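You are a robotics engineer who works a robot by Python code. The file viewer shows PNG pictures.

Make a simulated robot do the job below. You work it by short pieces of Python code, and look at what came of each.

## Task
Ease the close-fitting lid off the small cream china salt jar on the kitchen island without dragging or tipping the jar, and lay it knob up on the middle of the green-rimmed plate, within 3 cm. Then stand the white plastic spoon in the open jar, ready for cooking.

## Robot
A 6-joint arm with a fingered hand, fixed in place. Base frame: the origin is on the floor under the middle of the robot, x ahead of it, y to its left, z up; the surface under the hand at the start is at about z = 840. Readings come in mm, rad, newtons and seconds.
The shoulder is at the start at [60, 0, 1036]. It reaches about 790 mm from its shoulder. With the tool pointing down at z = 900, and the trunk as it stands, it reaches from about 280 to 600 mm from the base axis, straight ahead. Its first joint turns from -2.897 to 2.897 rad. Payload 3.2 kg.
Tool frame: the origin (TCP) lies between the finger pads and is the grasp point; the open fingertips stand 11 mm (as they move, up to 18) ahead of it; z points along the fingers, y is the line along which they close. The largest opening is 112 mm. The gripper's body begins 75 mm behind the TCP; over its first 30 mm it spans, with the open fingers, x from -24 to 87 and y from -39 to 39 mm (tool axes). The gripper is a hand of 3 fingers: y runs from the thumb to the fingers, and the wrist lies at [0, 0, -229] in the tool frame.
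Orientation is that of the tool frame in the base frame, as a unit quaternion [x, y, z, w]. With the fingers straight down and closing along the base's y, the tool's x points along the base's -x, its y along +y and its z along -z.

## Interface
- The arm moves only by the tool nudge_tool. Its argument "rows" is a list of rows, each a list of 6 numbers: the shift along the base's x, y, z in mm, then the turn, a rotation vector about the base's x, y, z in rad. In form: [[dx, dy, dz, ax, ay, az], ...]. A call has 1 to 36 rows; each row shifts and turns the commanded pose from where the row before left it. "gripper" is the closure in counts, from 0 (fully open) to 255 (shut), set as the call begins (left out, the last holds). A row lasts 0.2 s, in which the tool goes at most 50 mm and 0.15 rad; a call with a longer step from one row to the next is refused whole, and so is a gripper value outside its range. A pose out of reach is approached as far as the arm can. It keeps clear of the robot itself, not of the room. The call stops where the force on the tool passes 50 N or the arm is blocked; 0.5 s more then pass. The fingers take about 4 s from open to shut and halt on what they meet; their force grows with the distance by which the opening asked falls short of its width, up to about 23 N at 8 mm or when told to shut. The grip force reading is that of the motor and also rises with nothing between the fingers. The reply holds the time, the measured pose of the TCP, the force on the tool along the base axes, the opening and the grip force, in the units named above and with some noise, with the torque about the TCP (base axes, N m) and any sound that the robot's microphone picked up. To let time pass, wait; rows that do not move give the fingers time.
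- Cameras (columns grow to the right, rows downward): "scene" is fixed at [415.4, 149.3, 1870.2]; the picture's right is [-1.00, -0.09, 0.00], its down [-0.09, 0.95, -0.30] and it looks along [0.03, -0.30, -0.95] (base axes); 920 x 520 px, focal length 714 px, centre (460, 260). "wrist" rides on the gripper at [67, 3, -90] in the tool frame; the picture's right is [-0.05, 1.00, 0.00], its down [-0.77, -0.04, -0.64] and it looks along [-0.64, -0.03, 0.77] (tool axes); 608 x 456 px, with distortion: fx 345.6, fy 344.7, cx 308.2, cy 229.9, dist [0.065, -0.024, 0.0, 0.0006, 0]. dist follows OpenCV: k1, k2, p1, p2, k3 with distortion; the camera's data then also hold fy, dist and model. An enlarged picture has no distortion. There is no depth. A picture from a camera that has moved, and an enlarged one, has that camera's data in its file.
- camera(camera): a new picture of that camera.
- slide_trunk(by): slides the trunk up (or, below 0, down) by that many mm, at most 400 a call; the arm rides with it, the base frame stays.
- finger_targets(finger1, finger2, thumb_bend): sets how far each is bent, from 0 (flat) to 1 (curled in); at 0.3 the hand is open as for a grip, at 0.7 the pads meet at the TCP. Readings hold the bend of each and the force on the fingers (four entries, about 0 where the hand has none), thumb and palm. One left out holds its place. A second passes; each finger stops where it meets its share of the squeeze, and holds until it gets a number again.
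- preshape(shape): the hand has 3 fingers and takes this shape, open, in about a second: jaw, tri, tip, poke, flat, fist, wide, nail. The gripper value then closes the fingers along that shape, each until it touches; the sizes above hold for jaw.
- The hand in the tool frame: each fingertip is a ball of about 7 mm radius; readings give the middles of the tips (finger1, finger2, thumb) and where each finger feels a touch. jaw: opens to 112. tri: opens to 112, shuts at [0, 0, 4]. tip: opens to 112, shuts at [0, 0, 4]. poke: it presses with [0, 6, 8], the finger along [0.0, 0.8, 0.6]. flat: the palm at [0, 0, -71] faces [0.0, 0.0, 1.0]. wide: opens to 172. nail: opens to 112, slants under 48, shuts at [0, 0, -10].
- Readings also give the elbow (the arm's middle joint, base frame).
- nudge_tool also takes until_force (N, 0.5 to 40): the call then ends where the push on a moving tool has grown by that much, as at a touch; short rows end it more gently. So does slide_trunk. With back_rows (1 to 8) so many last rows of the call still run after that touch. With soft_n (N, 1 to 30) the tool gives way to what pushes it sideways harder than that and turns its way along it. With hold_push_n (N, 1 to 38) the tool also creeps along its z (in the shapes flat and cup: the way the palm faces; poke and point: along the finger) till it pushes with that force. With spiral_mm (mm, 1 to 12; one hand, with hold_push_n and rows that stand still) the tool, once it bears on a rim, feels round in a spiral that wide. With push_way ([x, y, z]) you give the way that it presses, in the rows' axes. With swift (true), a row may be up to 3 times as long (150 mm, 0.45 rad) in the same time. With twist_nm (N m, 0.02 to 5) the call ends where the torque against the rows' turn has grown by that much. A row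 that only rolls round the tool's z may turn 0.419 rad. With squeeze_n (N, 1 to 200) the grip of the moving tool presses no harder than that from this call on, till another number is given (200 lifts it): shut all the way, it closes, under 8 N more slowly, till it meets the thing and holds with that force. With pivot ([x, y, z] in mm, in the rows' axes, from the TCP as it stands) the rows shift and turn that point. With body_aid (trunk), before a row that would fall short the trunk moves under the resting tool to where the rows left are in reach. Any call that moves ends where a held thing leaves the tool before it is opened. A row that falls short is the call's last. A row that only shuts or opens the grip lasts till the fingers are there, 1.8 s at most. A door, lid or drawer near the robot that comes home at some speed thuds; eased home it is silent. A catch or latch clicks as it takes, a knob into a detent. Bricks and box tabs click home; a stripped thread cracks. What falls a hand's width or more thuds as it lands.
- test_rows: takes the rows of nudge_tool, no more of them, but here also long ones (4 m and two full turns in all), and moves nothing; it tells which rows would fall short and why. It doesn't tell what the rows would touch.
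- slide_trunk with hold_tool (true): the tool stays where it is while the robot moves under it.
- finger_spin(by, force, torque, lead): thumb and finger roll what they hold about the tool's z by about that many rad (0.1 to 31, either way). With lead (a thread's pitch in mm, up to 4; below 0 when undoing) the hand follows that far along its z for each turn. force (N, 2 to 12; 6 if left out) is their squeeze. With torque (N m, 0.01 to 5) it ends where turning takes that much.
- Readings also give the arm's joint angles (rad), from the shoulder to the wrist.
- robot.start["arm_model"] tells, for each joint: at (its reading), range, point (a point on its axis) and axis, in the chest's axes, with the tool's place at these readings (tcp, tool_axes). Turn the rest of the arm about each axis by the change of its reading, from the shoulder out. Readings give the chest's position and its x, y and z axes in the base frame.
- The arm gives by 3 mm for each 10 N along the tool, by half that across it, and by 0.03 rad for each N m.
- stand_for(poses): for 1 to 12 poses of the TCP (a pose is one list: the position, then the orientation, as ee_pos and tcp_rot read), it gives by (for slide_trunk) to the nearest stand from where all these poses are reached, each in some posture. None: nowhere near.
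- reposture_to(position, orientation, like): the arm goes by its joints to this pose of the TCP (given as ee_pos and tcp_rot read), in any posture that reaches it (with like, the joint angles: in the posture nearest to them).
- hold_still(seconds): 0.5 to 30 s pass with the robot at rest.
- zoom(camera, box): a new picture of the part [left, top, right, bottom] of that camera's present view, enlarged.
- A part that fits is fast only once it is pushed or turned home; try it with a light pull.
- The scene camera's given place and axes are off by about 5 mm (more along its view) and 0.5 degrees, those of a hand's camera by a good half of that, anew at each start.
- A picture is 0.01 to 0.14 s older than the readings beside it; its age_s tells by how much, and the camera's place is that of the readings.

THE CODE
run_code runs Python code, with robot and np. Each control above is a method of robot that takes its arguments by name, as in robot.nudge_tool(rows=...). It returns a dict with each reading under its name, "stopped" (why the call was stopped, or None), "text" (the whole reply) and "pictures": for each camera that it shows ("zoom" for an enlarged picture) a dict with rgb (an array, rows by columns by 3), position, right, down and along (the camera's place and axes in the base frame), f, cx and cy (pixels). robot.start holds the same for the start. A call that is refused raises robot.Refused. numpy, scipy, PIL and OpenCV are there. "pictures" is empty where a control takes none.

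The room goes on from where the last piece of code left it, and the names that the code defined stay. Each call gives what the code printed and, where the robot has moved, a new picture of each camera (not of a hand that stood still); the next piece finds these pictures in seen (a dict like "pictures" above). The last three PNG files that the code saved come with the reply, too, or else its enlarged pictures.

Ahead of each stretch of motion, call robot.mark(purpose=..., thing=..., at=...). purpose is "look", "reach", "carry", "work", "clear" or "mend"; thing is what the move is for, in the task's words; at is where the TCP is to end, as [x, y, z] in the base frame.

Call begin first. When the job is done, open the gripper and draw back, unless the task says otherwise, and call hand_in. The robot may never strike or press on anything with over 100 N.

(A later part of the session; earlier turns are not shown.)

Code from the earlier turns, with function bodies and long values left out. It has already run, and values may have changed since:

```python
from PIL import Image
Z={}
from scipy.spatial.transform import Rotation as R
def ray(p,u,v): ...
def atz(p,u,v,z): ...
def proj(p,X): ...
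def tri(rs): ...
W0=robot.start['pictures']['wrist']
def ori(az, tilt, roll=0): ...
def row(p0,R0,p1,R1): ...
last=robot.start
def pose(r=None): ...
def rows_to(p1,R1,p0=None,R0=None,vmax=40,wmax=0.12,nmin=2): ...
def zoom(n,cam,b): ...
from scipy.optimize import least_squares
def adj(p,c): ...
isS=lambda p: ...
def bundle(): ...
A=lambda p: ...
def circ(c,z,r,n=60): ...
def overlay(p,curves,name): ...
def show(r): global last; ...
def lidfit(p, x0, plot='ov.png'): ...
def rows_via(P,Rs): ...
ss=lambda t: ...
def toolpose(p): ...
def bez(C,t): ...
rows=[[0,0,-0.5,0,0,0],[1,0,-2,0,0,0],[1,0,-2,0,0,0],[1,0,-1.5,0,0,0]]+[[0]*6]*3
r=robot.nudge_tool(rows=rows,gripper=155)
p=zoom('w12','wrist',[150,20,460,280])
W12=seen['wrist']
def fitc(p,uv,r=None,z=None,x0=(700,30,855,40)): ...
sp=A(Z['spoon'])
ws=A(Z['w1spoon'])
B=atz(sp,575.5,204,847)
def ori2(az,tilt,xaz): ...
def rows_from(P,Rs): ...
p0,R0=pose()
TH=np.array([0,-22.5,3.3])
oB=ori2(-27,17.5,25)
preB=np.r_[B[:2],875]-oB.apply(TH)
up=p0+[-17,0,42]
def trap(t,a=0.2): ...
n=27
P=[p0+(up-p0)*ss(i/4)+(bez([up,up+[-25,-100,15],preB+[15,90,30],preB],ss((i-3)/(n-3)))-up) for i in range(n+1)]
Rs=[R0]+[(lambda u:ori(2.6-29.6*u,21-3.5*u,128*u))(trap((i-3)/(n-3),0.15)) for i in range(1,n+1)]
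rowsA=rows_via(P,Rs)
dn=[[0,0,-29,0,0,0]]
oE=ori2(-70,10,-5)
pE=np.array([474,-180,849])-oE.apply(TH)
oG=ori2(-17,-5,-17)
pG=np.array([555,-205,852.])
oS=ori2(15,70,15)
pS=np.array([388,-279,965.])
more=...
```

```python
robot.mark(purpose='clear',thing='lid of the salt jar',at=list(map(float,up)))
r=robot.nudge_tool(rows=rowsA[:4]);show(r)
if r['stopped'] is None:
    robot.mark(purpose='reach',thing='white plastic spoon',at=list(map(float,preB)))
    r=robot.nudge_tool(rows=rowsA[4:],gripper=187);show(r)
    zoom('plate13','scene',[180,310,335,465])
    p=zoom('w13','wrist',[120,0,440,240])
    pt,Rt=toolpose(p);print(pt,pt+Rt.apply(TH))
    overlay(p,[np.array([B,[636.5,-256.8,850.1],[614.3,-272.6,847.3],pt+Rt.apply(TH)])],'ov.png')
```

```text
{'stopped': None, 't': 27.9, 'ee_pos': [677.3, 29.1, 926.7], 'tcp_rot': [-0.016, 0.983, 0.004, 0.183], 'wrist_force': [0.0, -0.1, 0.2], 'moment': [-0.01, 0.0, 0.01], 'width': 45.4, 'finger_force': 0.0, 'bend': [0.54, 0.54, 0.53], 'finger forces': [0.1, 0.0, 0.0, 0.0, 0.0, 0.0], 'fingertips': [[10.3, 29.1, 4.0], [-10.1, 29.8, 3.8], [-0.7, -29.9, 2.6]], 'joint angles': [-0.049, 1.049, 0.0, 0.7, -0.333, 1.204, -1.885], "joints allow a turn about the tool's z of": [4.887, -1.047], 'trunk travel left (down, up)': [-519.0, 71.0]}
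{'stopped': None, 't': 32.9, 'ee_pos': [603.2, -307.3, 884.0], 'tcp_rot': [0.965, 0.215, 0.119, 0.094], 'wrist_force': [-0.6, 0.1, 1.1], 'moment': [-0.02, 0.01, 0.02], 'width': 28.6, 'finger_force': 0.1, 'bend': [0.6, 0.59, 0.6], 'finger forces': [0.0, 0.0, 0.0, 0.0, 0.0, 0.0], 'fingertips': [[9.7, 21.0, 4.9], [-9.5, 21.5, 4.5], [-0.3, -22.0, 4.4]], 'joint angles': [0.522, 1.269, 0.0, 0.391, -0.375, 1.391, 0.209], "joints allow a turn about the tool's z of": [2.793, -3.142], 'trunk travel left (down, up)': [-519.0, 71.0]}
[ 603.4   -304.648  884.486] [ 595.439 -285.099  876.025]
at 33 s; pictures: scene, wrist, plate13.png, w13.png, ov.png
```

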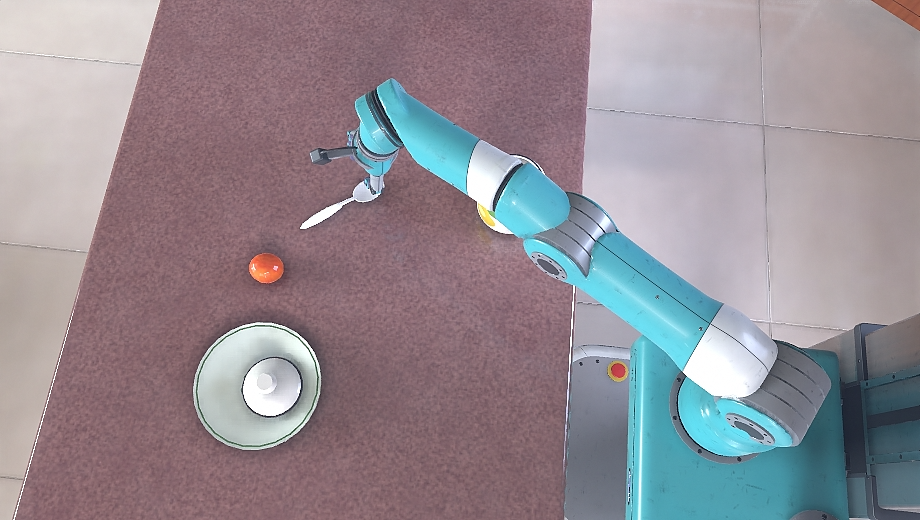

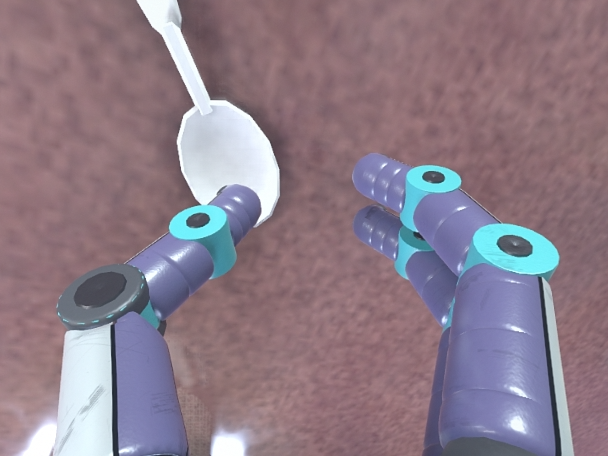

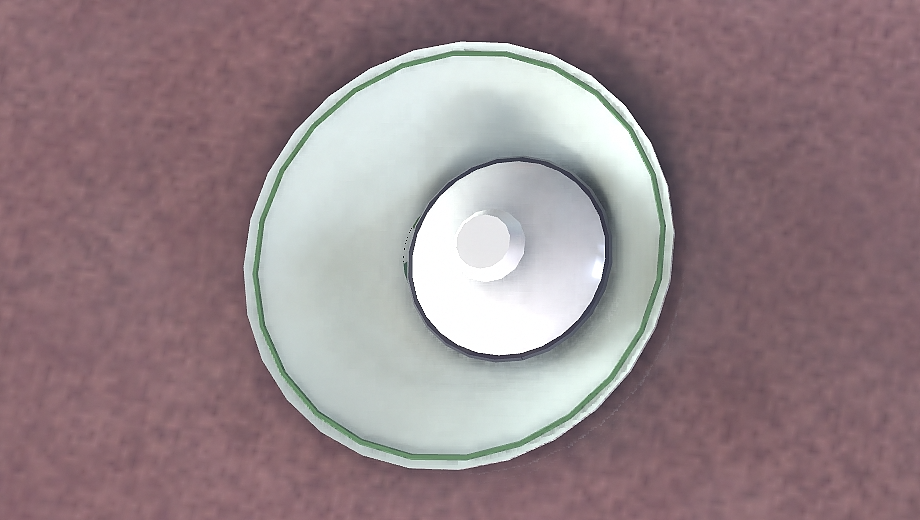

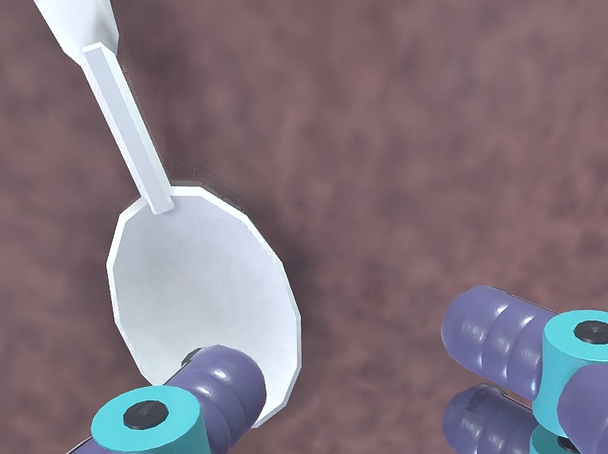

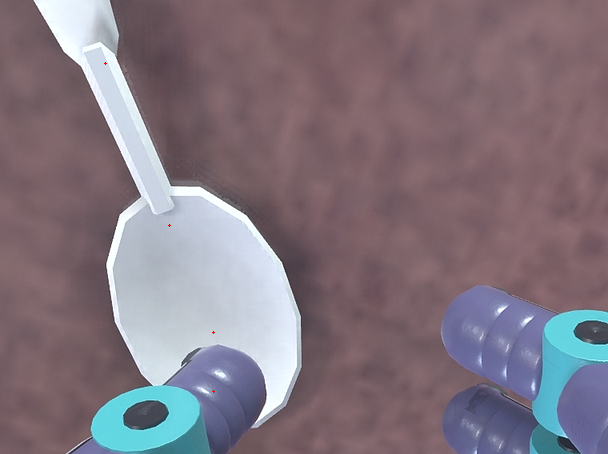

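```python
w13=A(Z['w13'])
print(tri([ray(sp,521,234),ray(ws,234,230),ray(w13,163,210)]),tri([ray(sp,452,264),ray(ws,330,256),ray(w13,97,51)]))
robot.mark(purpose='reach',thing='white plastic spoon',at=[605.5,-305,857])
rows=[[0.5,0.4,-6,0,0,0]]*3+[[0,0,-1.2,0,0,0]]*14
print(robot.test_rows(rows=rows)['text'])
r=robot.nudge_tool(rows=rows,until_force=2.0);show(r)
p=zoom('w14','wrist',[120,20,440,260])
pt,Rt=toolpose(p);print(pt,pt+Rt.apply(TH))
```

```text
(array([ 615.355, -272.221,  846.45 ]), [1.1, 0.9, 1.6]) (array([ 637.002, -256.326,  850.106]), [0.9, 0.5, 1.3])
every row is in reach
fingertips at the last pose, as now bent (base frame): [[624.0, -321.0, 850.0], [606.0, -330.0, 847.0], [598.0, -287.0, 839.0]]
{'stopped': "stopped in row 7: the force on the tool changed by as much as was asked; the commanded pose now lies on the row's line, as far along as the tool got", 't': 34.9, 'ee_pos': [604.5, -305.8, 863.2], 'tcp_rot': [0.965, 0.215, 0.119, 0.095], 'wrist_force': [-0.9, -0.4, 0.3], 'moment': [0.01, -0.02, 0.03], 'width': 29.5, 'finger_force': 0.1, 'bend': [0.6, 0.59, 0.59], 'finger forces': [0.0, 0.1, 0.0, 0.0, 0.5, 0.1], 'fingertips': [[9.7, 21.0, 4.9], [-9.5, 21.5, 4.5], [0.1, -22.3, 3.0]], 'touch': [None, None, [-4.8, -25.4, 11.8]], 'joint angles': [0.517, 1.278, 0.0, 0.452, -0.346, 1.306, 0.241], "joints allow a turn about the tool's z of": [2.618, -3.142], 'trunk travel left (down, up)': [-519.0, 71.0], 'stopped in row 7': "the force on the tool changed by as much as was asked; the commanded pose now lies on the row's line, as far along as the tool got"}
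[ 604.59  -302.694  863.896] [ 596.663 -283.137  855.423]
at 35 s; pictures: scene, wrist, w14.png
```

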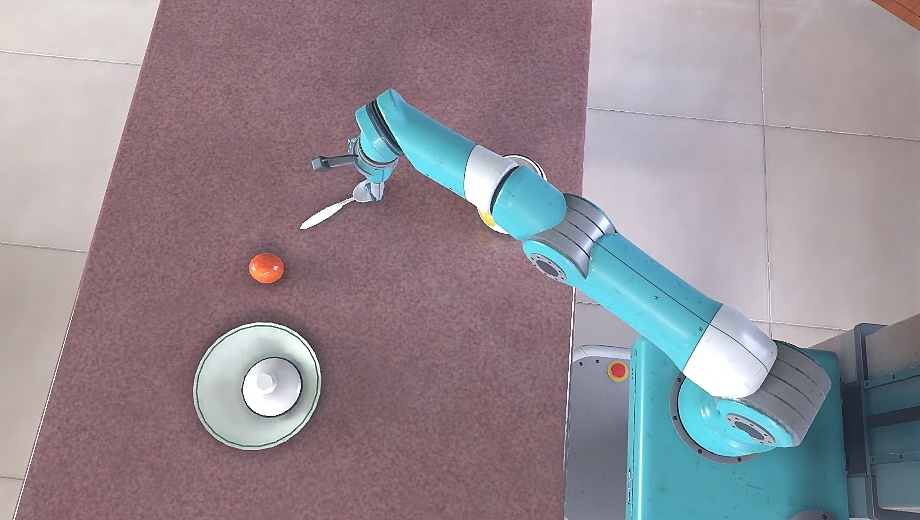

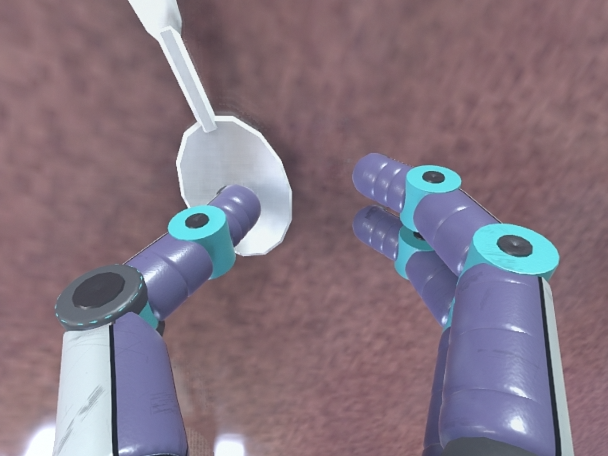

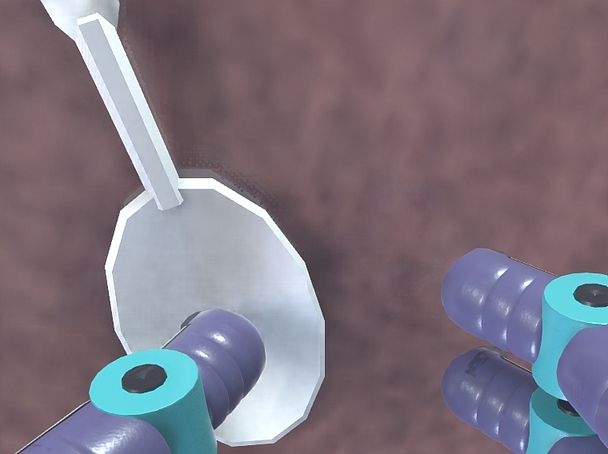

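```python
p0,R0=pose();T0=p0+R0.apply(TH);T1=np.array([474,-180,T0[2]]);w=(oE*R0.inv()).as_rotvec()
n=22;s=[trap(i/n,0.2) for i in range(n+1)]
Rs=[R.from_rotvec(w*ss(u))*R0 for u in s];P=[T0+(T1-T0)*u-q.apply(TH) for u,q in zip(s,Rs)]
rowsD=rows_via(P,Rs);print(robot.test_rows(rows=rowsD)['text'],np.linalg.norm(P[5]-P[0]))
robot.mark(purpose='work',thing='white plastic spoon',at=list(map(float,P[-1])))
r=robot.nudge_tool(rows=[[0]*6]+rowsD[:5],hold_push_n=3,push_way=[0,0,-1]);show(r)
p=zoom('w15','wrist',[120,20,440,260])
pt,Rt=toolpose(p);print(pt,pt+Rt.apply(TH))
```

```text
every row is in reach
fingertips at the last pose, as now bent (base frame): [[481.0, -224.0, 861.0], [461.0, -223.0, 860.0], [475.0, -180.0, 855.0]] 26.091640974453142
{'stopped': None, 't': 36.6, 'ee_pos': [584.7, -289.5, 860.9], 'tcp_rot': [0.968, 0.198, 0.115, 0.099], 'wrist_force': [0.5, -0.3, 0.4], 'moment': [0.01, 0.03, 0.01], 'width': 29.6, 'finger_force': 0.0, 'bend': [0.6, 0.59, 0.59], 'finger forces': [0.1, 0.0, 0.0, 0.1, 0.0, 0.0], 'fingertips': [[9.7, 21.0, 4.9], [-9.5, 21.5, 4.5], [0.2, -23.2, 3.7]], 'joint angles': [0.501, 1.073, 0.0, 0.885, -0.278, 1.03, 0.391], "joints allow a turn about the tool's z of": [2.618, -3.316], 'trunk travel left (down, up)': [-519.0, 71.0]}
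[ 584.813 -286.803  860.655] [ 577.577 -266.973  852.196]
at 37 s; pictures: scene, wrist, w15.png
```

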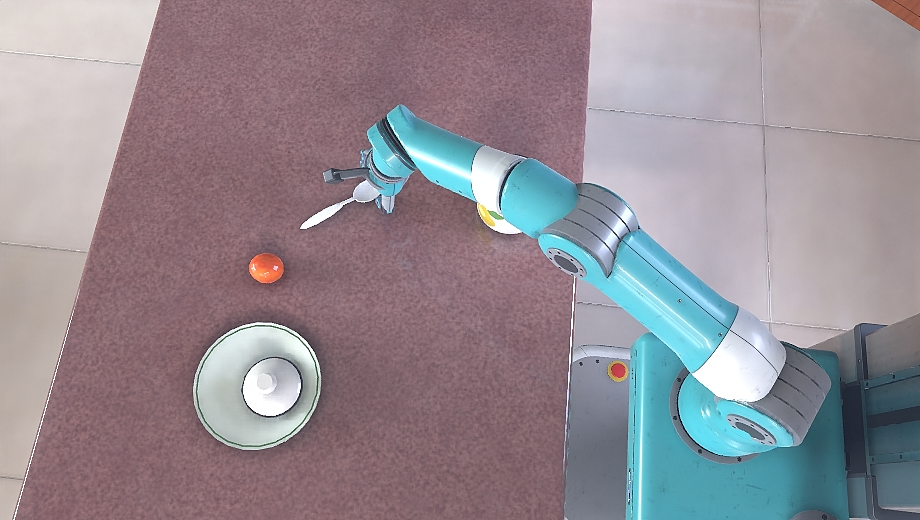

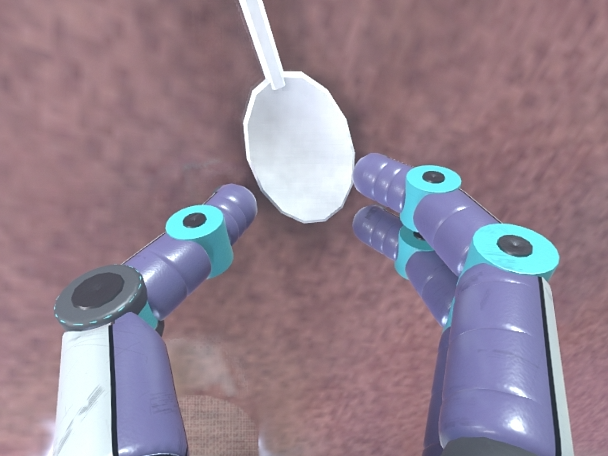

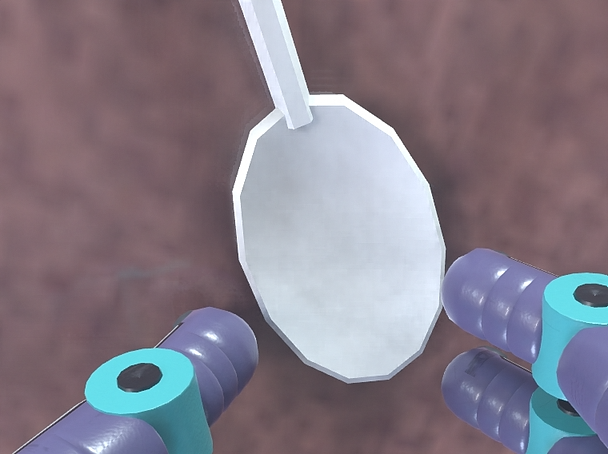

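```python
def toolpose(p):
    Mt=R.from_quat(robot.start['tcp_rot']).inv().as_matrix()@np.c_[W0['right'],W0['down'],W0['along']]
    Rt=R.from_matrix(np.c_[p['right'],p['down'],p['along']]@Mt.T); return p['position']-Rt.apply([67,3,-90]),Rt
print(toolpose(Z['w15'])[0],last['ee_pos'])
q=zoom('spoon15','scene',[282,143,402,263])
N1=np.array([636.8,-256.5,850]);TIP=np.array([694.1,-212.7,842.5]);u=(TIP-N1)*[1,1,0];u/=np.linalg.norm(u);nn=np.array([u[1],-u[0],0]);print(u,np.degrees(np.arctan2(u[1],u[0])))
for uv in [(50,215),(151,212),(240,231),(325,254),(345,253),(400,258),(450,262),(500,266),(545,270),(560,276)]:
    o,d=ray(ws,*uv);X=o+d*((N1-o)@nn)/(d@nn);print(uv,round((X-N1)@u,1),round(X[2],1))
Image.fromarray(Z['w1spoon']['rgb'][150:320,220:590]).resize((1110,510),Image.LANCZOS).save('a.png')
```

```text
[ 585.371 -288.971  860.603] [584.7, -289.5, 860.9]
[ 0.794  0.607 -0.   ] 37.39422042561814
(50, 215) -78.6 852.0
(151, 212) -50.3 845.5
(240, 231) -25.5 846.7
(325, 254) -1.6 849.5
(345, 253) 4.6 848.0
(400, 258) 21.3 846.6
(450, 262) 36.8 845.0
(500, 266) 52.7 843.4
(545, 270) 67.2 842.1
(560, 276) 71.6 843.2
at 37 s; pictures: spoon15.png, a.png
```

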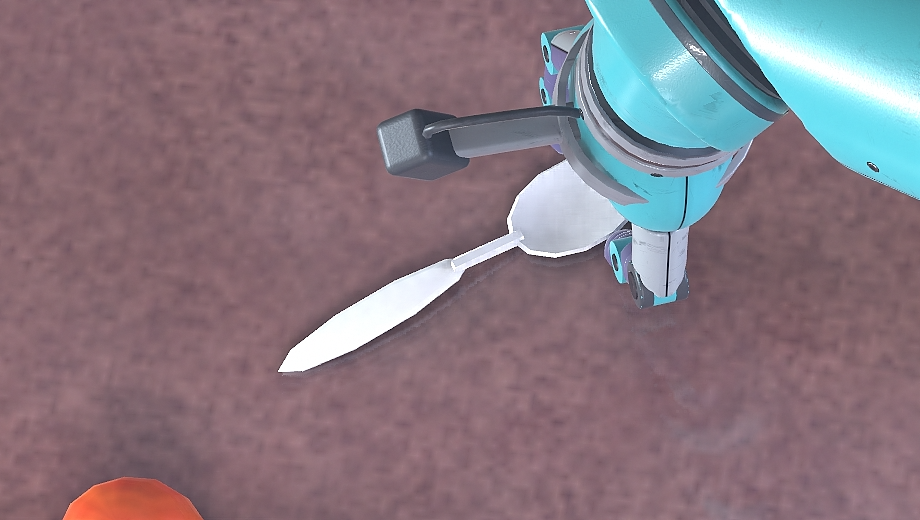

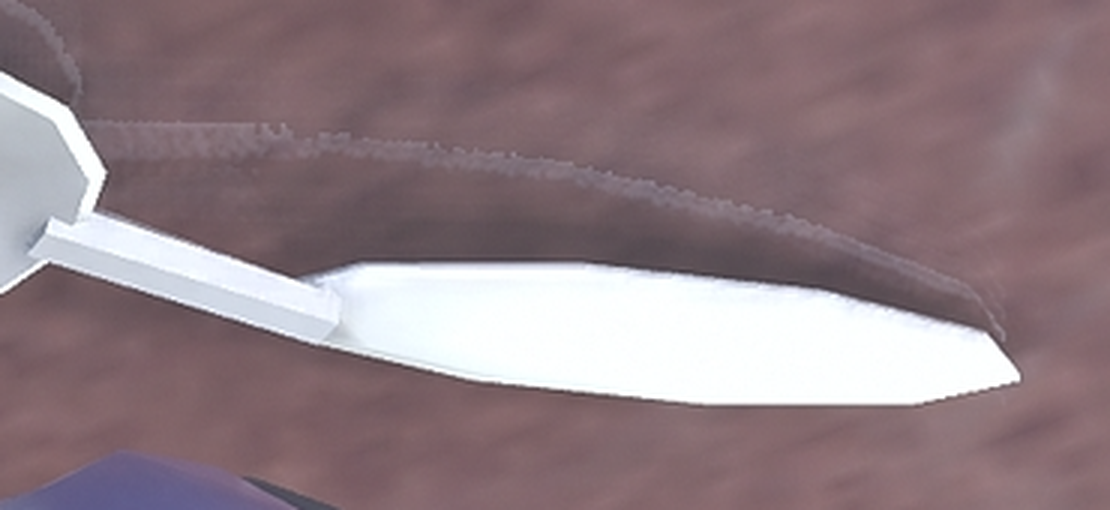

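```python
F2=np.array([-10,21.5,4.2]);F1=np.array([10,21.5,4.2]);TH=np.array([0,-22.5,3.5]);MID=(F2+TH)/2
def oriL(xaz,tau): return ori2(xaz-11.5,tau,xaz)
o1=oriL(24,26)
M1=N1+u*24-nn*1.0;M1[2]=857.0
p1=M1-o1.apply(MID)
for nm,f in dict(f1=F1,f2=F2,th=TH).items():
    X=p1+o1.apply(f);print(nm,round((X-N1)@u,1),round((X-N1)@nn,1),round(X[2],1))
p0,R0=pose();n=8;w=(o1*R0.inv()).as_rotvec();s=[ss(i/n) for i in range(n+1)]
P=[bez([p0,p0+[3,5,14],p1+[-8,-6,10],p1],k) for k in s];Rs=[R.from_rotvec(w*k)*R0 for k in s]
rows=rows_via(P,Rs);t=robot.test_rows(rows=rows+[[0,0,-8,0,0,0]]);print(t['text'])
if t['text'].startswith('every'):
    robot.mark(purpose='mend',thing='white plastic spoon',at=list(map(float,p1)))
    r=robot.nudge_tool(rows=rows);show(r)
    p=zoom('w16','wrist',[120,20,480,290])
    pt,Rt=toolpose(p);tips=np.array([pt+Rt.apply(f) for f in (F1,F2,TH)]);print(tips)
    hl=np.array([np.r_[(N1+u*k)[:2],848.6-0.097*k] for k in range(0,72,3)])
    overlay(p,[hl,circ(tips[1],849.3,7,30),circ(tips[2],849.3,7,30)],'ov.png')
```

```text
f1 31.9 23.1 865.1
f2 14.2 19.3 856.5
th 33.8 -21.3 857.5
would fall short: row 7 (row 7: the arm is stretched; short by 9.0 mm and 0.035 rad; no clear posture reaches the last pose from here; it does with the tool turned by [-0.087, -0.244, -0.07] rad about the base axes; with body_aid the robot looks for a place from which the rows are in reach)
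fingertips at the last pose, as now bent (base frame): [[676.0, -254.0, 857.0], [660.0, -263.0, 848.0], [651.0, -218.0, 850.0]]
at 37 s; pictures: scene, wrist
```

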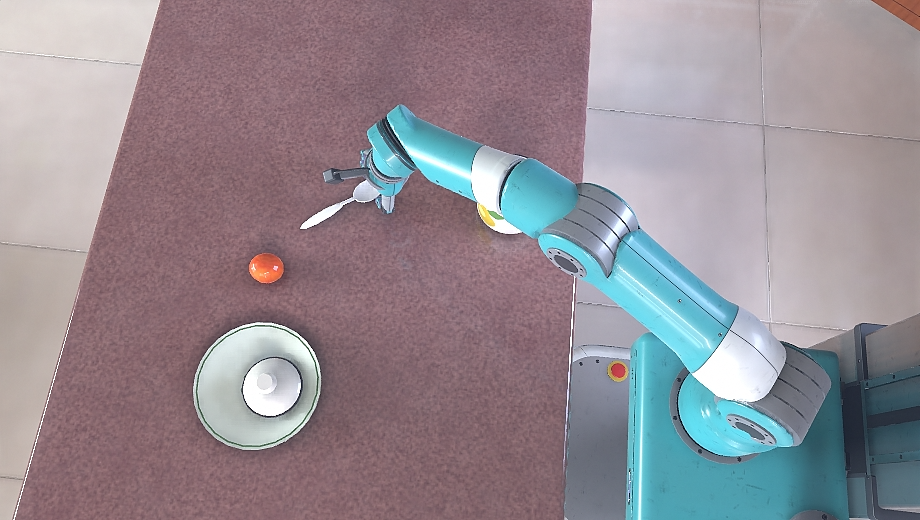

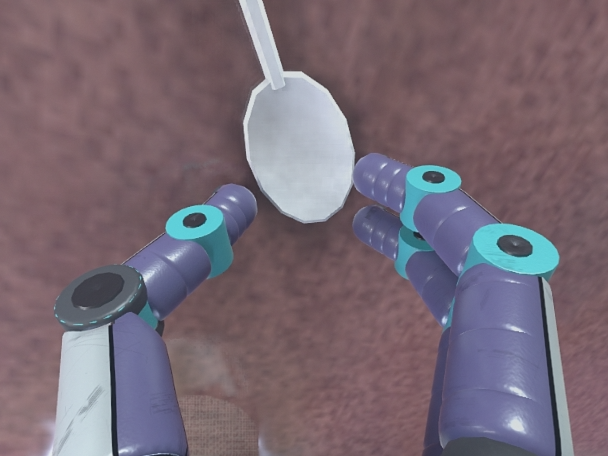

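```python
def oriL(xaz,tau): return ori2(xaz-12.5,tau,xaz)
o1=oriL(23,28.5)
M1=N1+u*23.5-nn*1.0;M1[2]=857.0
p1=M1-o1.apply(MID)
for nm,f in dict(f1=F1,f2=F2,th=TH).items():
    X=p1+o1.apply(f);print(nm,round((X-N1)@u,1),round((X-N1)@nn,1),round(X[2],1))
p0,R0=pose();n=8;w=(o1*R0.inv()).as_rotvec();s=[ss(i/n) for i in range(n+1)]
P=[bez([p0,p0+[3,5,14],p1+[-8,-6,10],p1],k) for k in s];Rs=[R.from_rotvec(w*k)*R0 for k in s]
print([round(float(np.linalg.norm((a+b.apply([0,0,-229]))[:2]))) for a,b in zip(P,Rs)])
rows=rows_via(P,Rs);t=robot.test_rows(rows=rows+[[0,0,-8,0,0,0]]);print(t['text'])
if t['text'].startswith('every'):
    robot.mark(purpose='mend',thing='white plastic spoon',at=list(map(float,p1)))
    r=robot.nudge_tool(rows=rows);show(r)
    p=zoom('w16','wrist',[120,20,480,290])
    pt,Rt=toolpose(p);tips=np.array([pt+Rt.apply(f) for f in (F1,F2,TH)]);print(tips)
    hl=np.array([np.r_[(N1+u*k)[:2],848.6-0.097*k] for k in range(0,72,3)])
    overlay(p,[hl,circ(tips[1],849.3,7,30),circ(tips[2],849.3,7,30)],'ov.png')
```

```text
f1 30.6 23.1 866.0
f2 13.3 19.1 856.6
th 33.7 -21.1 857.4
[584, 583, 583, 587, 594, 602, 607, 608, 608]
every row is in reach
fingertips at the last pose, as now bent (base frame): [[675.0, -255.0, 857.0], [659.0, -263.0, 848.0], [650.0, -218.0, 849.0]]
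{'stopped': None, 't': 38.6, 'ee_pos': [657.8, -239.0, 864.2], 'tcp_rot': [0.951, 0.192, 0.242, 0.002], 'wrist_force': [-0.1, 0.0, 0.3], 'moment': [0.01, 0.01, 0.01], 'width': 29.7, 'finger_force': 0.1, 'bend': [0.6, 0.59, 0.59], 'finger forces': [0.0, 0.1, 0.0, 0.1, 0.1, 0.1], 'fingertips': [[9.7, 21.0, 4.9], [-9.5, 21.5, 4.5], [0.6, -23.3, 3.2]], 'joint angles': [0.485, 1.283, 0.0, 0.499, 0.038, 1.168, 0.227], "joints allow a turn about the tool's z of": [2.793, -3.142], 'trunk travel left (down, up)': [-519.0, 71.0]}
[[ 675.401 -254.639  866.877]
 [ 659.246 -261.964  857.64 ]
 [ 651.009 -217.603  858.518]]
at 39 s; pictures: scene, wrist, w16.png, ov.png
```

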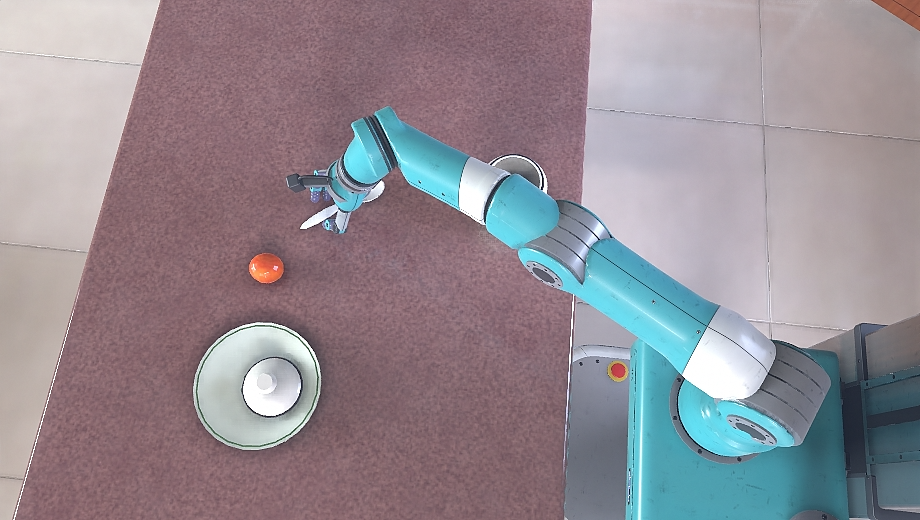

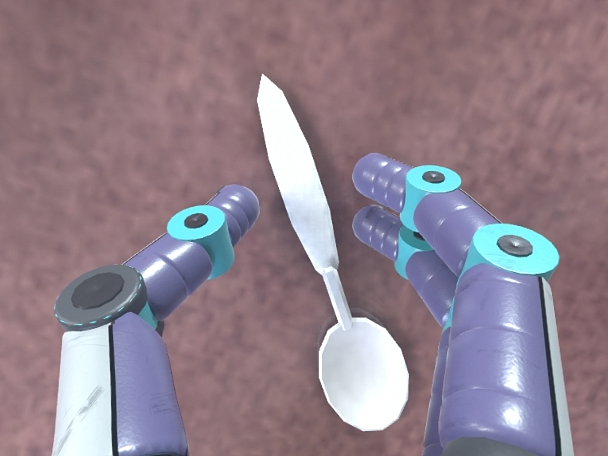

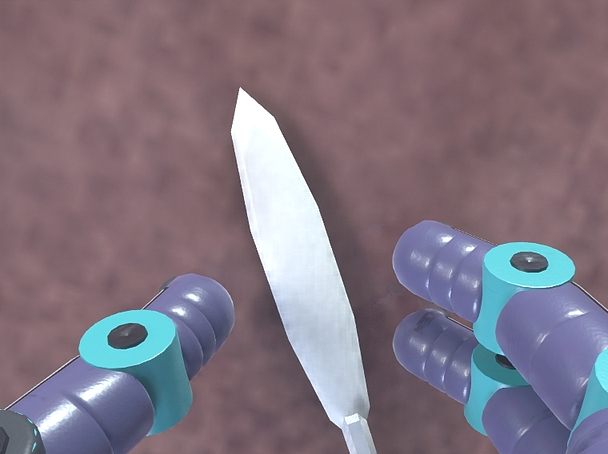

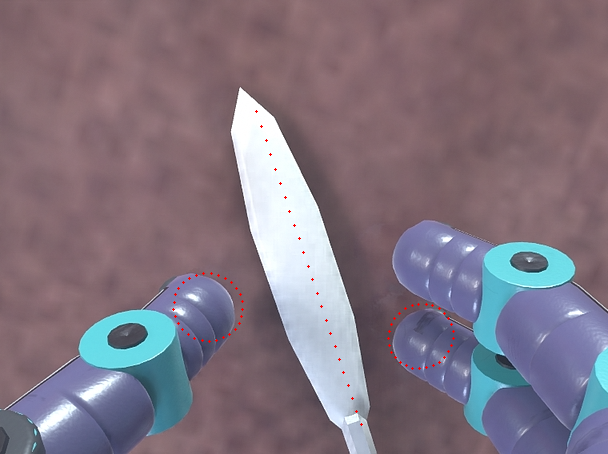

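```python
robot.mark(purpose='carry',thing='white plastic spoon',at=[577,-175,853])
r=robot.nudge_tool(rows=[[0,0,-3,0,0,0]]*2+[[0,0,-1,0,0,0]]*6,until_force=2.0);show(r)
p0,R0=pose();M0=p0+R0.apply(MID);print(M0,[p0+R0.apply(f) for f in (F2,TH)])
dv=105*np.array([np.cos(np.radians(142)),np.sin(np.radians(142)),0])
n=18;s=[trap(i/n,0.22) for i in range(n+1)];o2=oriL(30,2);w=(o2*R0.inv()).as_rotvec()
Rs=[R.from_rotvec(w*k)*R0 for k in s];P=[M0+dv*k+[0,0,0.2*(k>0)]-q.apply(MID) for k,q in zip(s,Rs)]
print([round(float(np.linalg.norm((a+b.apply([0,0,-229]))[:2]))) for a,b in zip(P,Rs)])
rowsD=rows_via(P,Rs);t=robot.test_rows(rows=rowsD);print(t['text'])
if t['text'].startswith('every') and r['stopped'] and M0[2]<851.5:
    r=robot.nudge_tool(rows=rowsD[:6]);show(r)
    p0,R0=pose();print([p0+R0.apply(f) for f in (F2,TH)])
```

```text
{'stopped': "stopped in row 6: the force on the tool changed by as much as was asked; the commanded pose now lies on the row's line, as far along as the tool got", 't': 40.4, 'ee_pos': [656.8, -239.0, 855.9], 'tcp_rot': [0.951, 0.192, 0.244, 0.003], 'wrist_force': [-0.2, -0.5, 0.6], 'moment': [0.02, 0.0, -0.03], 'width': 29.7, 'finger_force': 0.0, 'bend': [0.6, 0.59, 0.59], 'finger forces': [0.0, 0.5, 0.0, 0.1, 0.1, 0.0], 'fingertips': [[9.7, 21.0, 4.9], [-9.5, 21.5, 4.5], [0.6, -23.3, 3.2]], 'touch': [None, [-13.8, 21.2, 11.9], None], 'joint angles': [0.485, 1.29, 0.0, 0.518, 0.054, 1.138, 0.225], "joints allow a turn about the tool's z of": [2.793, -3.142], 'trunk travel left (down, up)': [-519.0, 71.0], 'stopped in row 6': "the force on the tool changed by as much as was asked; the commanded pose now lies on the row's line, as far along as the tool got"}
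[ 654.371 -240.03   850.146] [array([ 658.493, -262.21 ,  849.71 ]), array([ 650.25 , -217.85 ,  850.582])]
[608, 608, 608, 607, 605, 604, 603, 602, 601, 600, 599, 598, 597, 597, 596, 596, 595, 595, 595]
every row is in reach
fingertips at the last pose, as now bent (base frame): [[596.0, -187.0, 849.0], [579.0, -198.0, 848.0], [565.0, -154.0, 850.0]]
{'stopped': None, 't': 42.0, 'ee_pos': [633.7, -222.0, 855.2], 'tcp_rot': [0.96, 0.212, 0.181, 0.001], 'wrist_force': [0.1, -0.3, 0.8], 'moment': [0.0, 0.0, 0.03], 'width': 30.1, 'finger_force': 0.1, 'bend': [0.6, 0.59, 0.59], 'finger forces': [0.0, 0.0, 0.0, 0.0, 0.0, 0.0], 'fingertips': [[9.7, 21.0, 4.9], [-9.8, 21.6, 4.5], [0.3, -22.4, 2.9]], 'joint angles': [0.45, 1.206, 0.0, 0.651, -0.061, 1.183, 0.253], "joints allow a turn about the tool's z of": [2.618, -3.142], 'trunk travel left (down, up)': [-519.0, 71.0]}
[array([ 635.467, -245.328,  849.494]), array([ 625.762, -201.262,  850.158])]
at 42 s; pictures: scene, wrist
```

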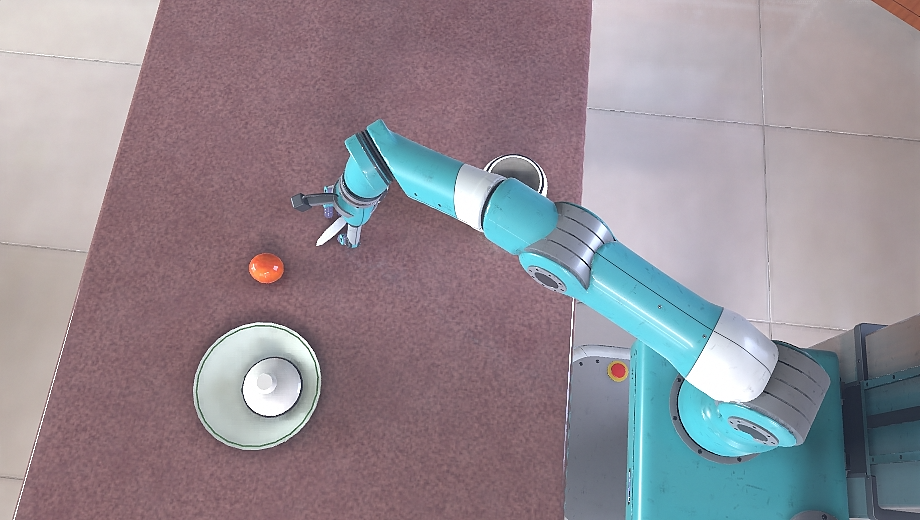

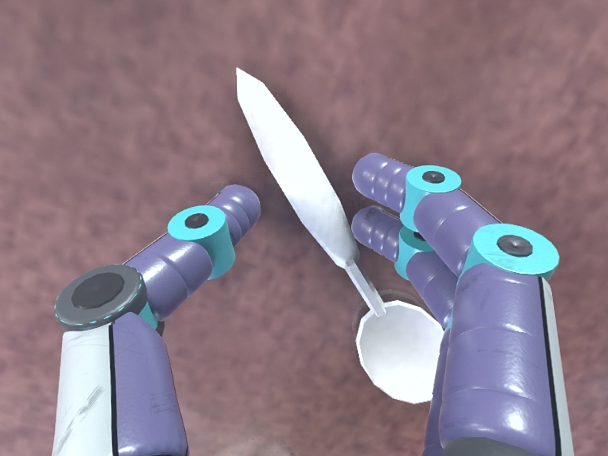

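```python
r=robot.nudge_tool(rows=rowsD[6:]);show(r)
p0,R0=pose();print([p0+R0.apply(f) for f in (F1,F2,TH)])
p=zoom('w17','wrist',[100,30,520,345])
```

```text
{'stopped': None, 't': 44.7, 'ee_pos': [576.2, -173.1, 853.8], 'tcp_rot': [0.966, 0.259, 0.019, -0.003], 'wrist_force': [0.6, 0.6, -0.2], 'moment': [-0.02, -0.04, 0.0], 'width': 30.1, 'finger_force': 0.0, 'bend': [0.6, 0.59, 0.59], 'finger forces': [0.0, 0.2, 0.1, 0.0, 0.1, 0.0], 'fingertips': [[9.7, 21.0, 4.9], [-9.8, 21.6, 4.5], [0.3, -22.4, 2.9]], 'joint angles': [0.335, 1.114, 0.0, 0.792, -0.38, 1.429, 0.29], "joints allow a turn about the tool's z of": [2.618, -3.316], 'trunk travel left (down, up)': [-519.0, 71.0]}
[array([ 595.754, -186.652,  850.072]), array([ 578.45 , -196.651,  849.308]), array([ 565.069, -153.563,  850.212])]
at 45 s; pictures: scene, wrist, w17.png
```

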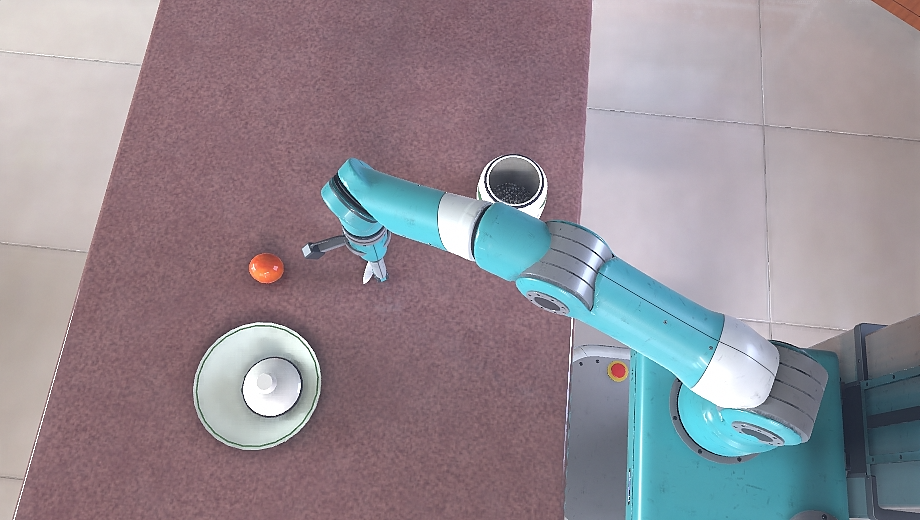

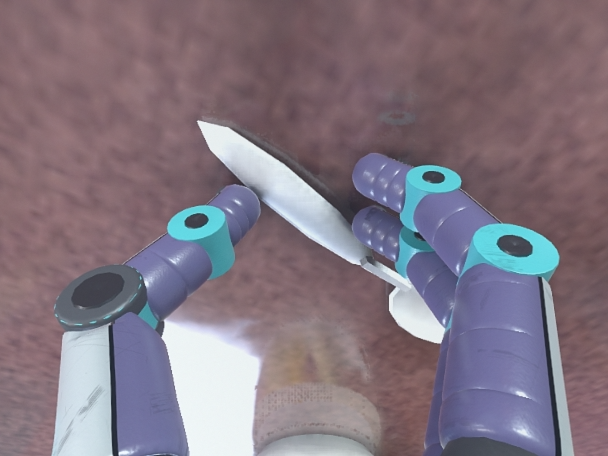

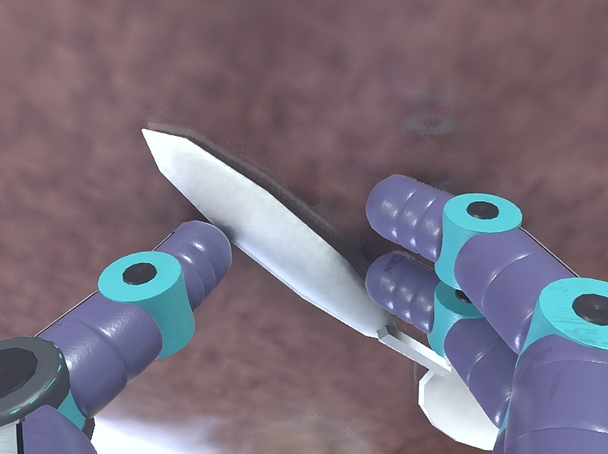

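```python
q=A(Z['w17']);pt,Rt=toolpose(Z['w17'])
TIP=atz(q,142,129,842.5);N1=atz(q,383,333,850);u=(TIP-N1)*[1,1,0];L=np.linalg.norm(u);u/=L;nn=np.array([u[1],-u[0],0]);az=np.degrees(np.arctan2(u[1],u[0]))
print(TIP,N1,L,az,pt)
oG=ori2(az,-1.5,az);pG=N1+u*22;pG[2]=pt[2]-0.5
n=8;w=(oG*Rt.inv()).as_rotvec();s=[trap(i/n,0.25) for i in range(n+1)]
P=[pt+(pG-pt)*k for k in s];Rs=[R.from_rotvec(w*k)*Rt for k in s]
for a,b in zip(P,Rs): print([(round(float((a+b.apply(f)-N1)@u),1),round(float((a+b.apply(f)-N1)@nn),1)) for f in (F1,F2,TH)])
rows=rows_via(P,Rs);t=robot.test_rows(rows=rows);print(t['text'],max(np.linalg.norm(x[3:]) for x in rows))
if t['text'].startswith('every') and 66<L<79:
    robot.mark(purpose='reach',thing='white plastic spoon',at=list(map(float,pG)))
    r=robot.nudge_tool(rows=rows);show(r)
    p=zoom('w18','wrist',[130,60,490,330])
```

```text
[ 583.722 -132.408  842.5  ] [ 564.203 -202.019  850.   ] 72.29529095247892 74.3363642685135 [ 577.095 -173.112  853.715]
[(23.5, 27.1), (9.2, 13.1), (47.1, -11.4)]
[(23.9, 27.1), (9.1, 13.7), (46.2, -12.1)]
[(24.9, 27.1), (8.9, 15.1), (43.4, -14.1)]
[(26.3, 26.8), (9.0, 16.9), (39.3, -16.4)]
[(27.8, 26.0), (9.3, 18.5), (35.2, -18.5)]
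[(29.3, 24.9), (9.9, 19.8), (30.8, -20.2)]
[(30.6, 23.4), (10.8, 20.8), (26.4, -21.5)]
[(31.6, 22.0), (11.6, 21.4), (23.0, -22.3)]
[(31.9, 21.5), (11.9, 21.5), (21.9, -22.5)]
every row is in reach
fingertips at the last pose, as now bent (base frame): [[592.0, -178.0, 848.0], [588.0, -197.0, 849.0], [548.0, -176.0, 850.0]] 0.12939987044531326
{'stopped': None, 't': 46.6, 'ee_pos': [570.2, -182.3, 852.8], 'tcp_rot': [0.796, 0.605, -0.013, 0.006], 'wrist_force': [0.5, -0.1, -0.6], 'moment': [0.0, -0.02, 0.01], 'width': 30.2, 'finger_force': 0.1, 'bend': [0.6, 0.59, 0.59], 'finger forces': [0.3, 0.1, 0.1, 0.0, 0.1, 0.0], 'fingertips': [[10.4, 20.8, 4.2], [-9.8, 21.6, 4.5], [0.3, -22.4, 2.9]], 'joint angles': [0.33, 1.134, 0.0, 0.752, -0.464, 1.496, -0.483], "joints allow a turn about the tool's z of": [3.491, -2.443], 'trunk travel left (down, up)': [-519.0, 71.0]}
at 47 s; pictures: scene, wrist, w18.png
```

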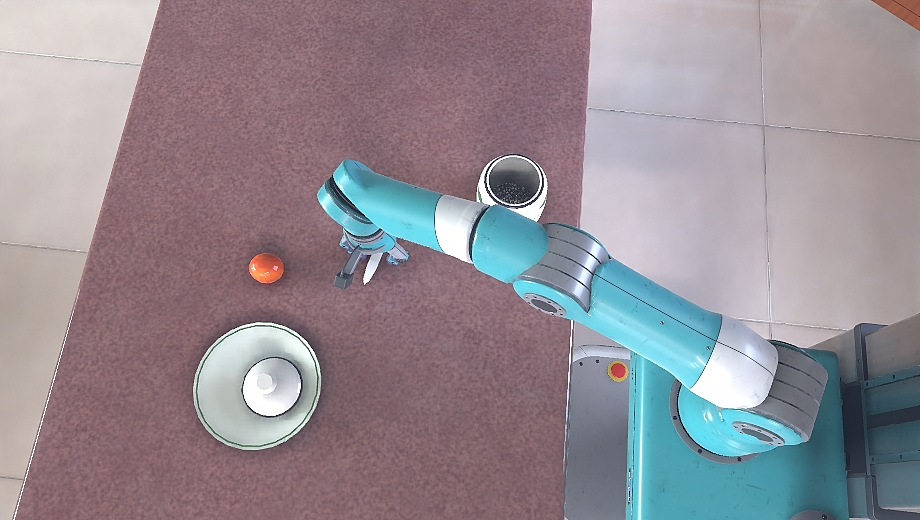

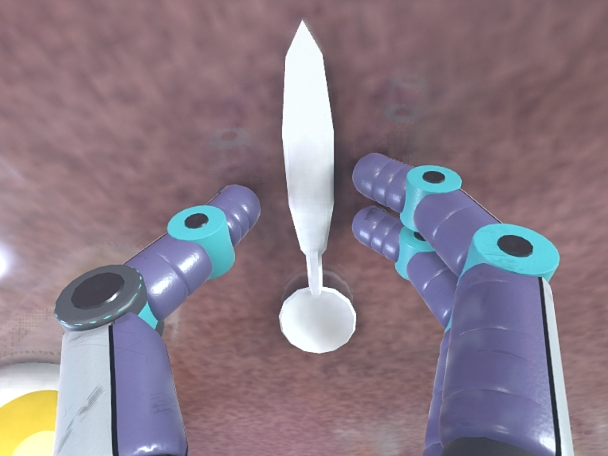

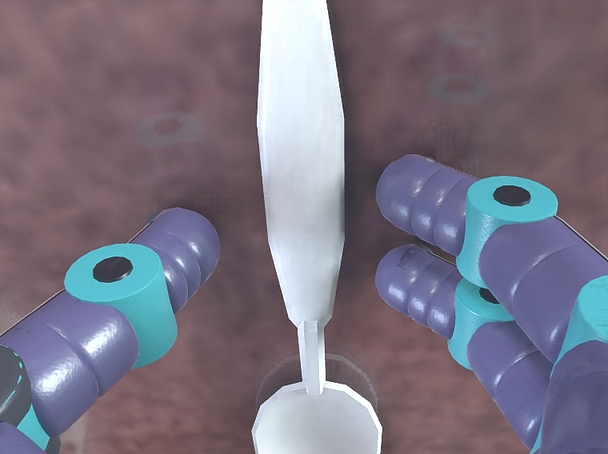

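```python
pt,Rt=toolpose(Z['w18']);w=(ori2(az,0,az)*Rt.inv()).as_rotvec();print(w)
robot.mark(purpose='reach',thing='white plastic spoon',at=[570.5,-182.3,852])
r=robot.nudge_tool(rows=[[0.5,-0.1,-0.6]+list(map(float,w))]+[[0]*6]*10,gripper=255,squeeze_n=4.5,hold_push_n=2.5);show(r)
p=zoom('w19','wrist',[190,110,430,290])
```

```text
[ 0.024 -0.011 -0.001]
{'stopped': None, 't': 49.0, 'ee_pos': [570.2, -182.2, 852.3], 'tcp_rot': [0.797, 0.604, -0.001, 0.004], 'wrist_force': [0.0, 0.7, 2.4], 'mean force': [0.32, -0.06, 1.63], 'moment': [0.03, -0.01, -0.02], 'width': 8.2, 'finger_force': 4.8, 'bend': [0.67, 0.66, 0.68], 'finger forces': [3.9, 1.7, 0.0, 0.0, 5.0, 0.0], 'fingertips': [[10.5, 10.8, 5.1], [-9.9, 11.8, 3.6], [0.2, -11.5, 2.8]], 'touch': [[9.8, 7.6, 6.7], [-10.2, 7.2, 5.1], [-0.8, -4.8, 5.0]], 'joint angles': [0.34, 1.122, 0.0, 0.778, -0.428, 1.466, -0.487], "joints allow a turn about the tool's z of": [3.491, -2.443], 'trunk travel left (down, up)': [-519.0, 71.0]}
at 49 s; pictures: scene, wrist, w19.png
```

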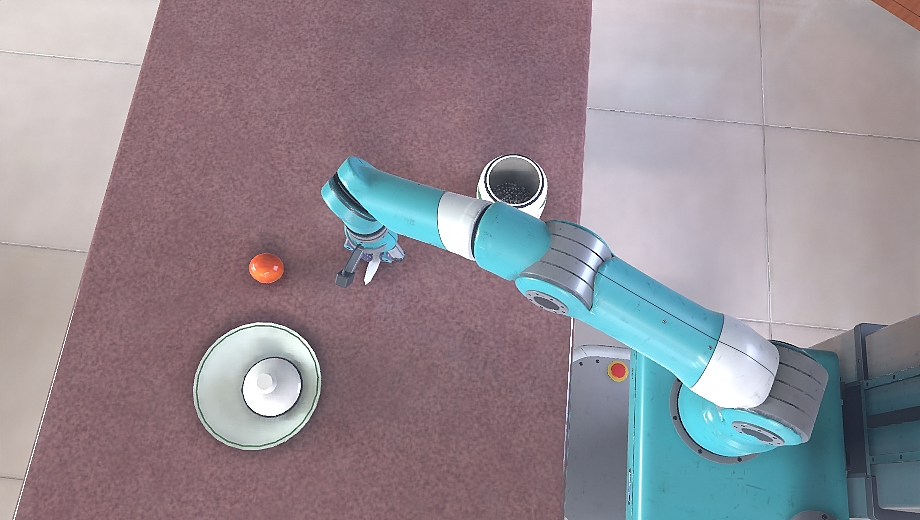

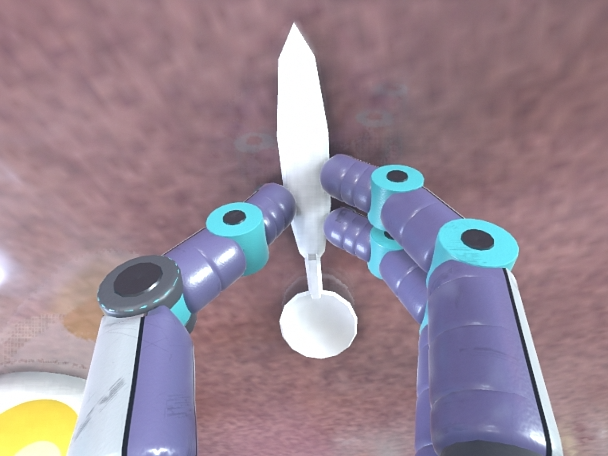

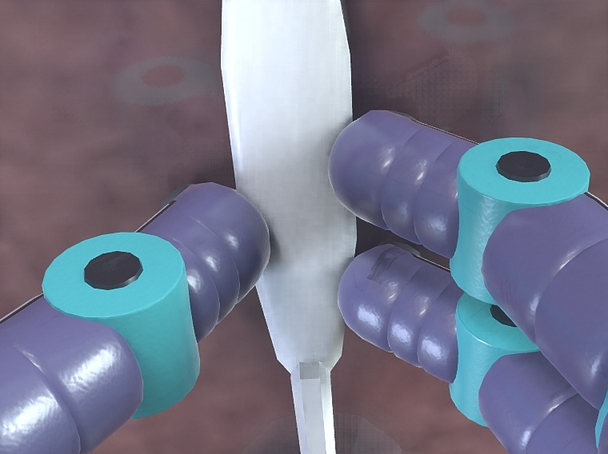

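```python
robot.mark(purpose='carry',thing='white plastic spoon',at=[570,-182,866])
r=robot.nudge_tool(rows=[[0,0,z,0,0,0] for z in (2,4,4,4)]);show(r)
p=zoom('w20','wrist',[190,110,430,290])
```

```text
{'stopped': 'stopped in row 4: the held thing left the tool; the commanded pose is now the measured one', 't': 50.3, 'ee_pos': [569.0, -181.1, 864.0], 'tcp_rot': [0.796, 0.605, 0.0, 0.004], 'wrist_force': [-0.2, 0.5, 0.5], 'moment': [-0.02, 0.01, -0.02], 'width': 0.2, 'finger_force': 0.6, 'bend': [0.7, 0.69, 0.7], 'finger forces': [0.1, 0.2, 0.0, 0.1, 0.0, 0.1], 'fingertips': [[9.9, 4.9, 4.9], [-9.7, 8.1, 5.6], [-0.1, -4.9, 3.0]], 'joint angles': [0.34, 1.105, 0.0, 0.766, -0.443, 1.503, -0.503], "joints allow a turn about the tool's z of": [3.491, -2.443], 'trunk travel left (down, up)': [-519.0, 71.0], 'stopped in row 4': 'the held thing left the tool; the commanded pose is now the measured one'}
at 50 s; pictures: scene, wrist, w20.png
```

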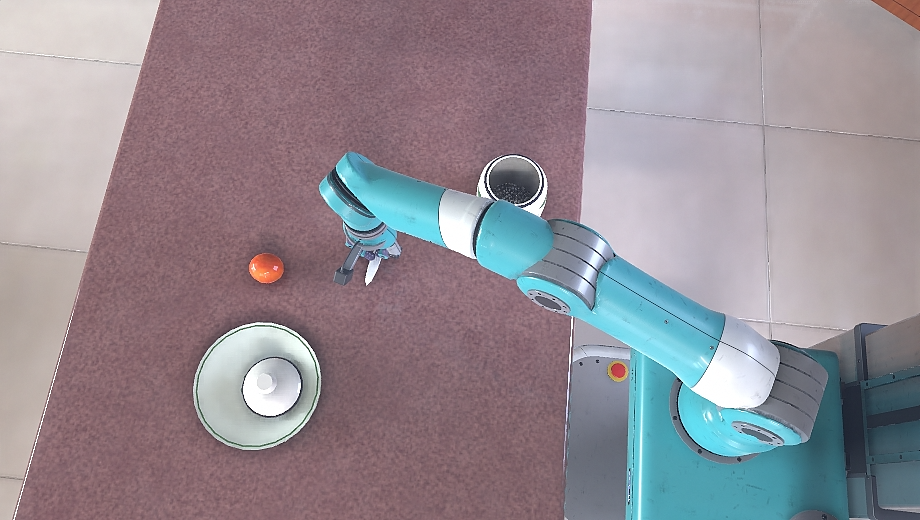

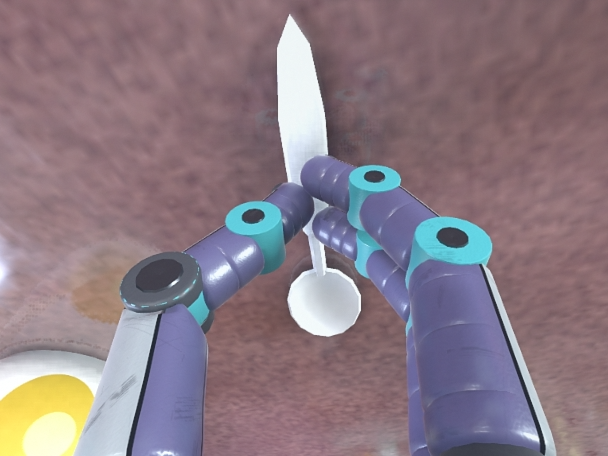

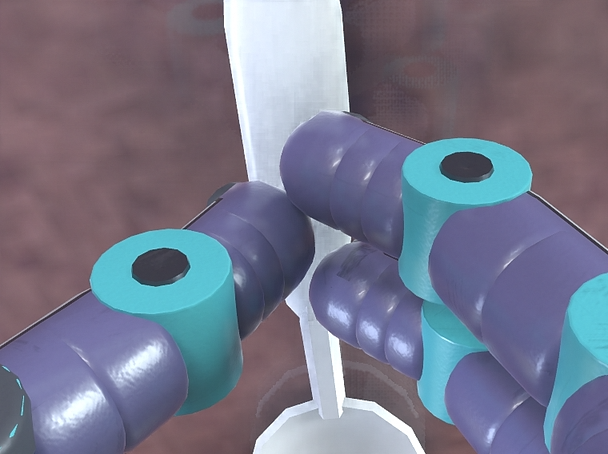

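```python
W20=seen['wrist']
robot.mark(purpose='mend',thing='white plastic spoon',at=[569,-181,864])
r=robot.preshape(shape='nail');show(r)
r=robot.nudge_tool(rows=[[0]*6]*2,gripper=193,squeeze_n=200);show(r)
p=zoom('w21','wrist',[100,0,520,315])
```

```text
{'stopped': None, 't': 51.2, 'ee_pos': [569.1, -181.1, 864.0], 'tcp_rot': [0.797, 0.604, -0.001, 0.004], 'wrist_force': [-0.1, -0.2, 0.1], 'moment': [0.02, -0.02, 0.0], 'width': 111.8, 'finger_force': 0.1, 'bend': [0.34, 0.33, 0.31], 'finger forces': [0.0, 0.1, 0.0, 0.0, 0.0, 0.0], 'fingertips': [[10.8, 56.4, 7.8], [-9.6, 58.4, 6.0], [0.8, -60.4, 4.4]], 'joint angles': [0.34, 1.105, 0.0, 0.766, -0.443, 1.504, -0.503], 'trunk travel left (down, up)': [-519.0, 71.0]}
{'stopped': None, 't': 53.5, 'ee_pos': [569.0, -181.1, 864.0], 'tcp_rot': [0.797, 0.604, -0.001, 0.004], 'wrist_force': [-0.5, 1.5, 0.7], 'mean force': [0.12, -0.09, 0.15], 'moment': [0.02, -0.01, 0.0], 'width': 27.2, 'finger_force': 0.1, 'bend': [0.66, 0.66, 0.47], 'finger forces': [0.0, 0.1, 0.1, 0.1, 0.0, 0.0], 'fingertips': [[10.0, 19.5, -9.9], [-10.1, 20.1, -10.4], [0.5, -21.1, -10.7]], 'joint angles': [0.34, 1.105, 0.0, 0.766, -0.443, 1.504, -0.503], "joints allow a turn about the tool's z of": [3.491, -2.443], 'trunk travel left (down, up)': [-519.0, 71.0]}
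at 53 s; pictures: scene, wrist, w21.png
```

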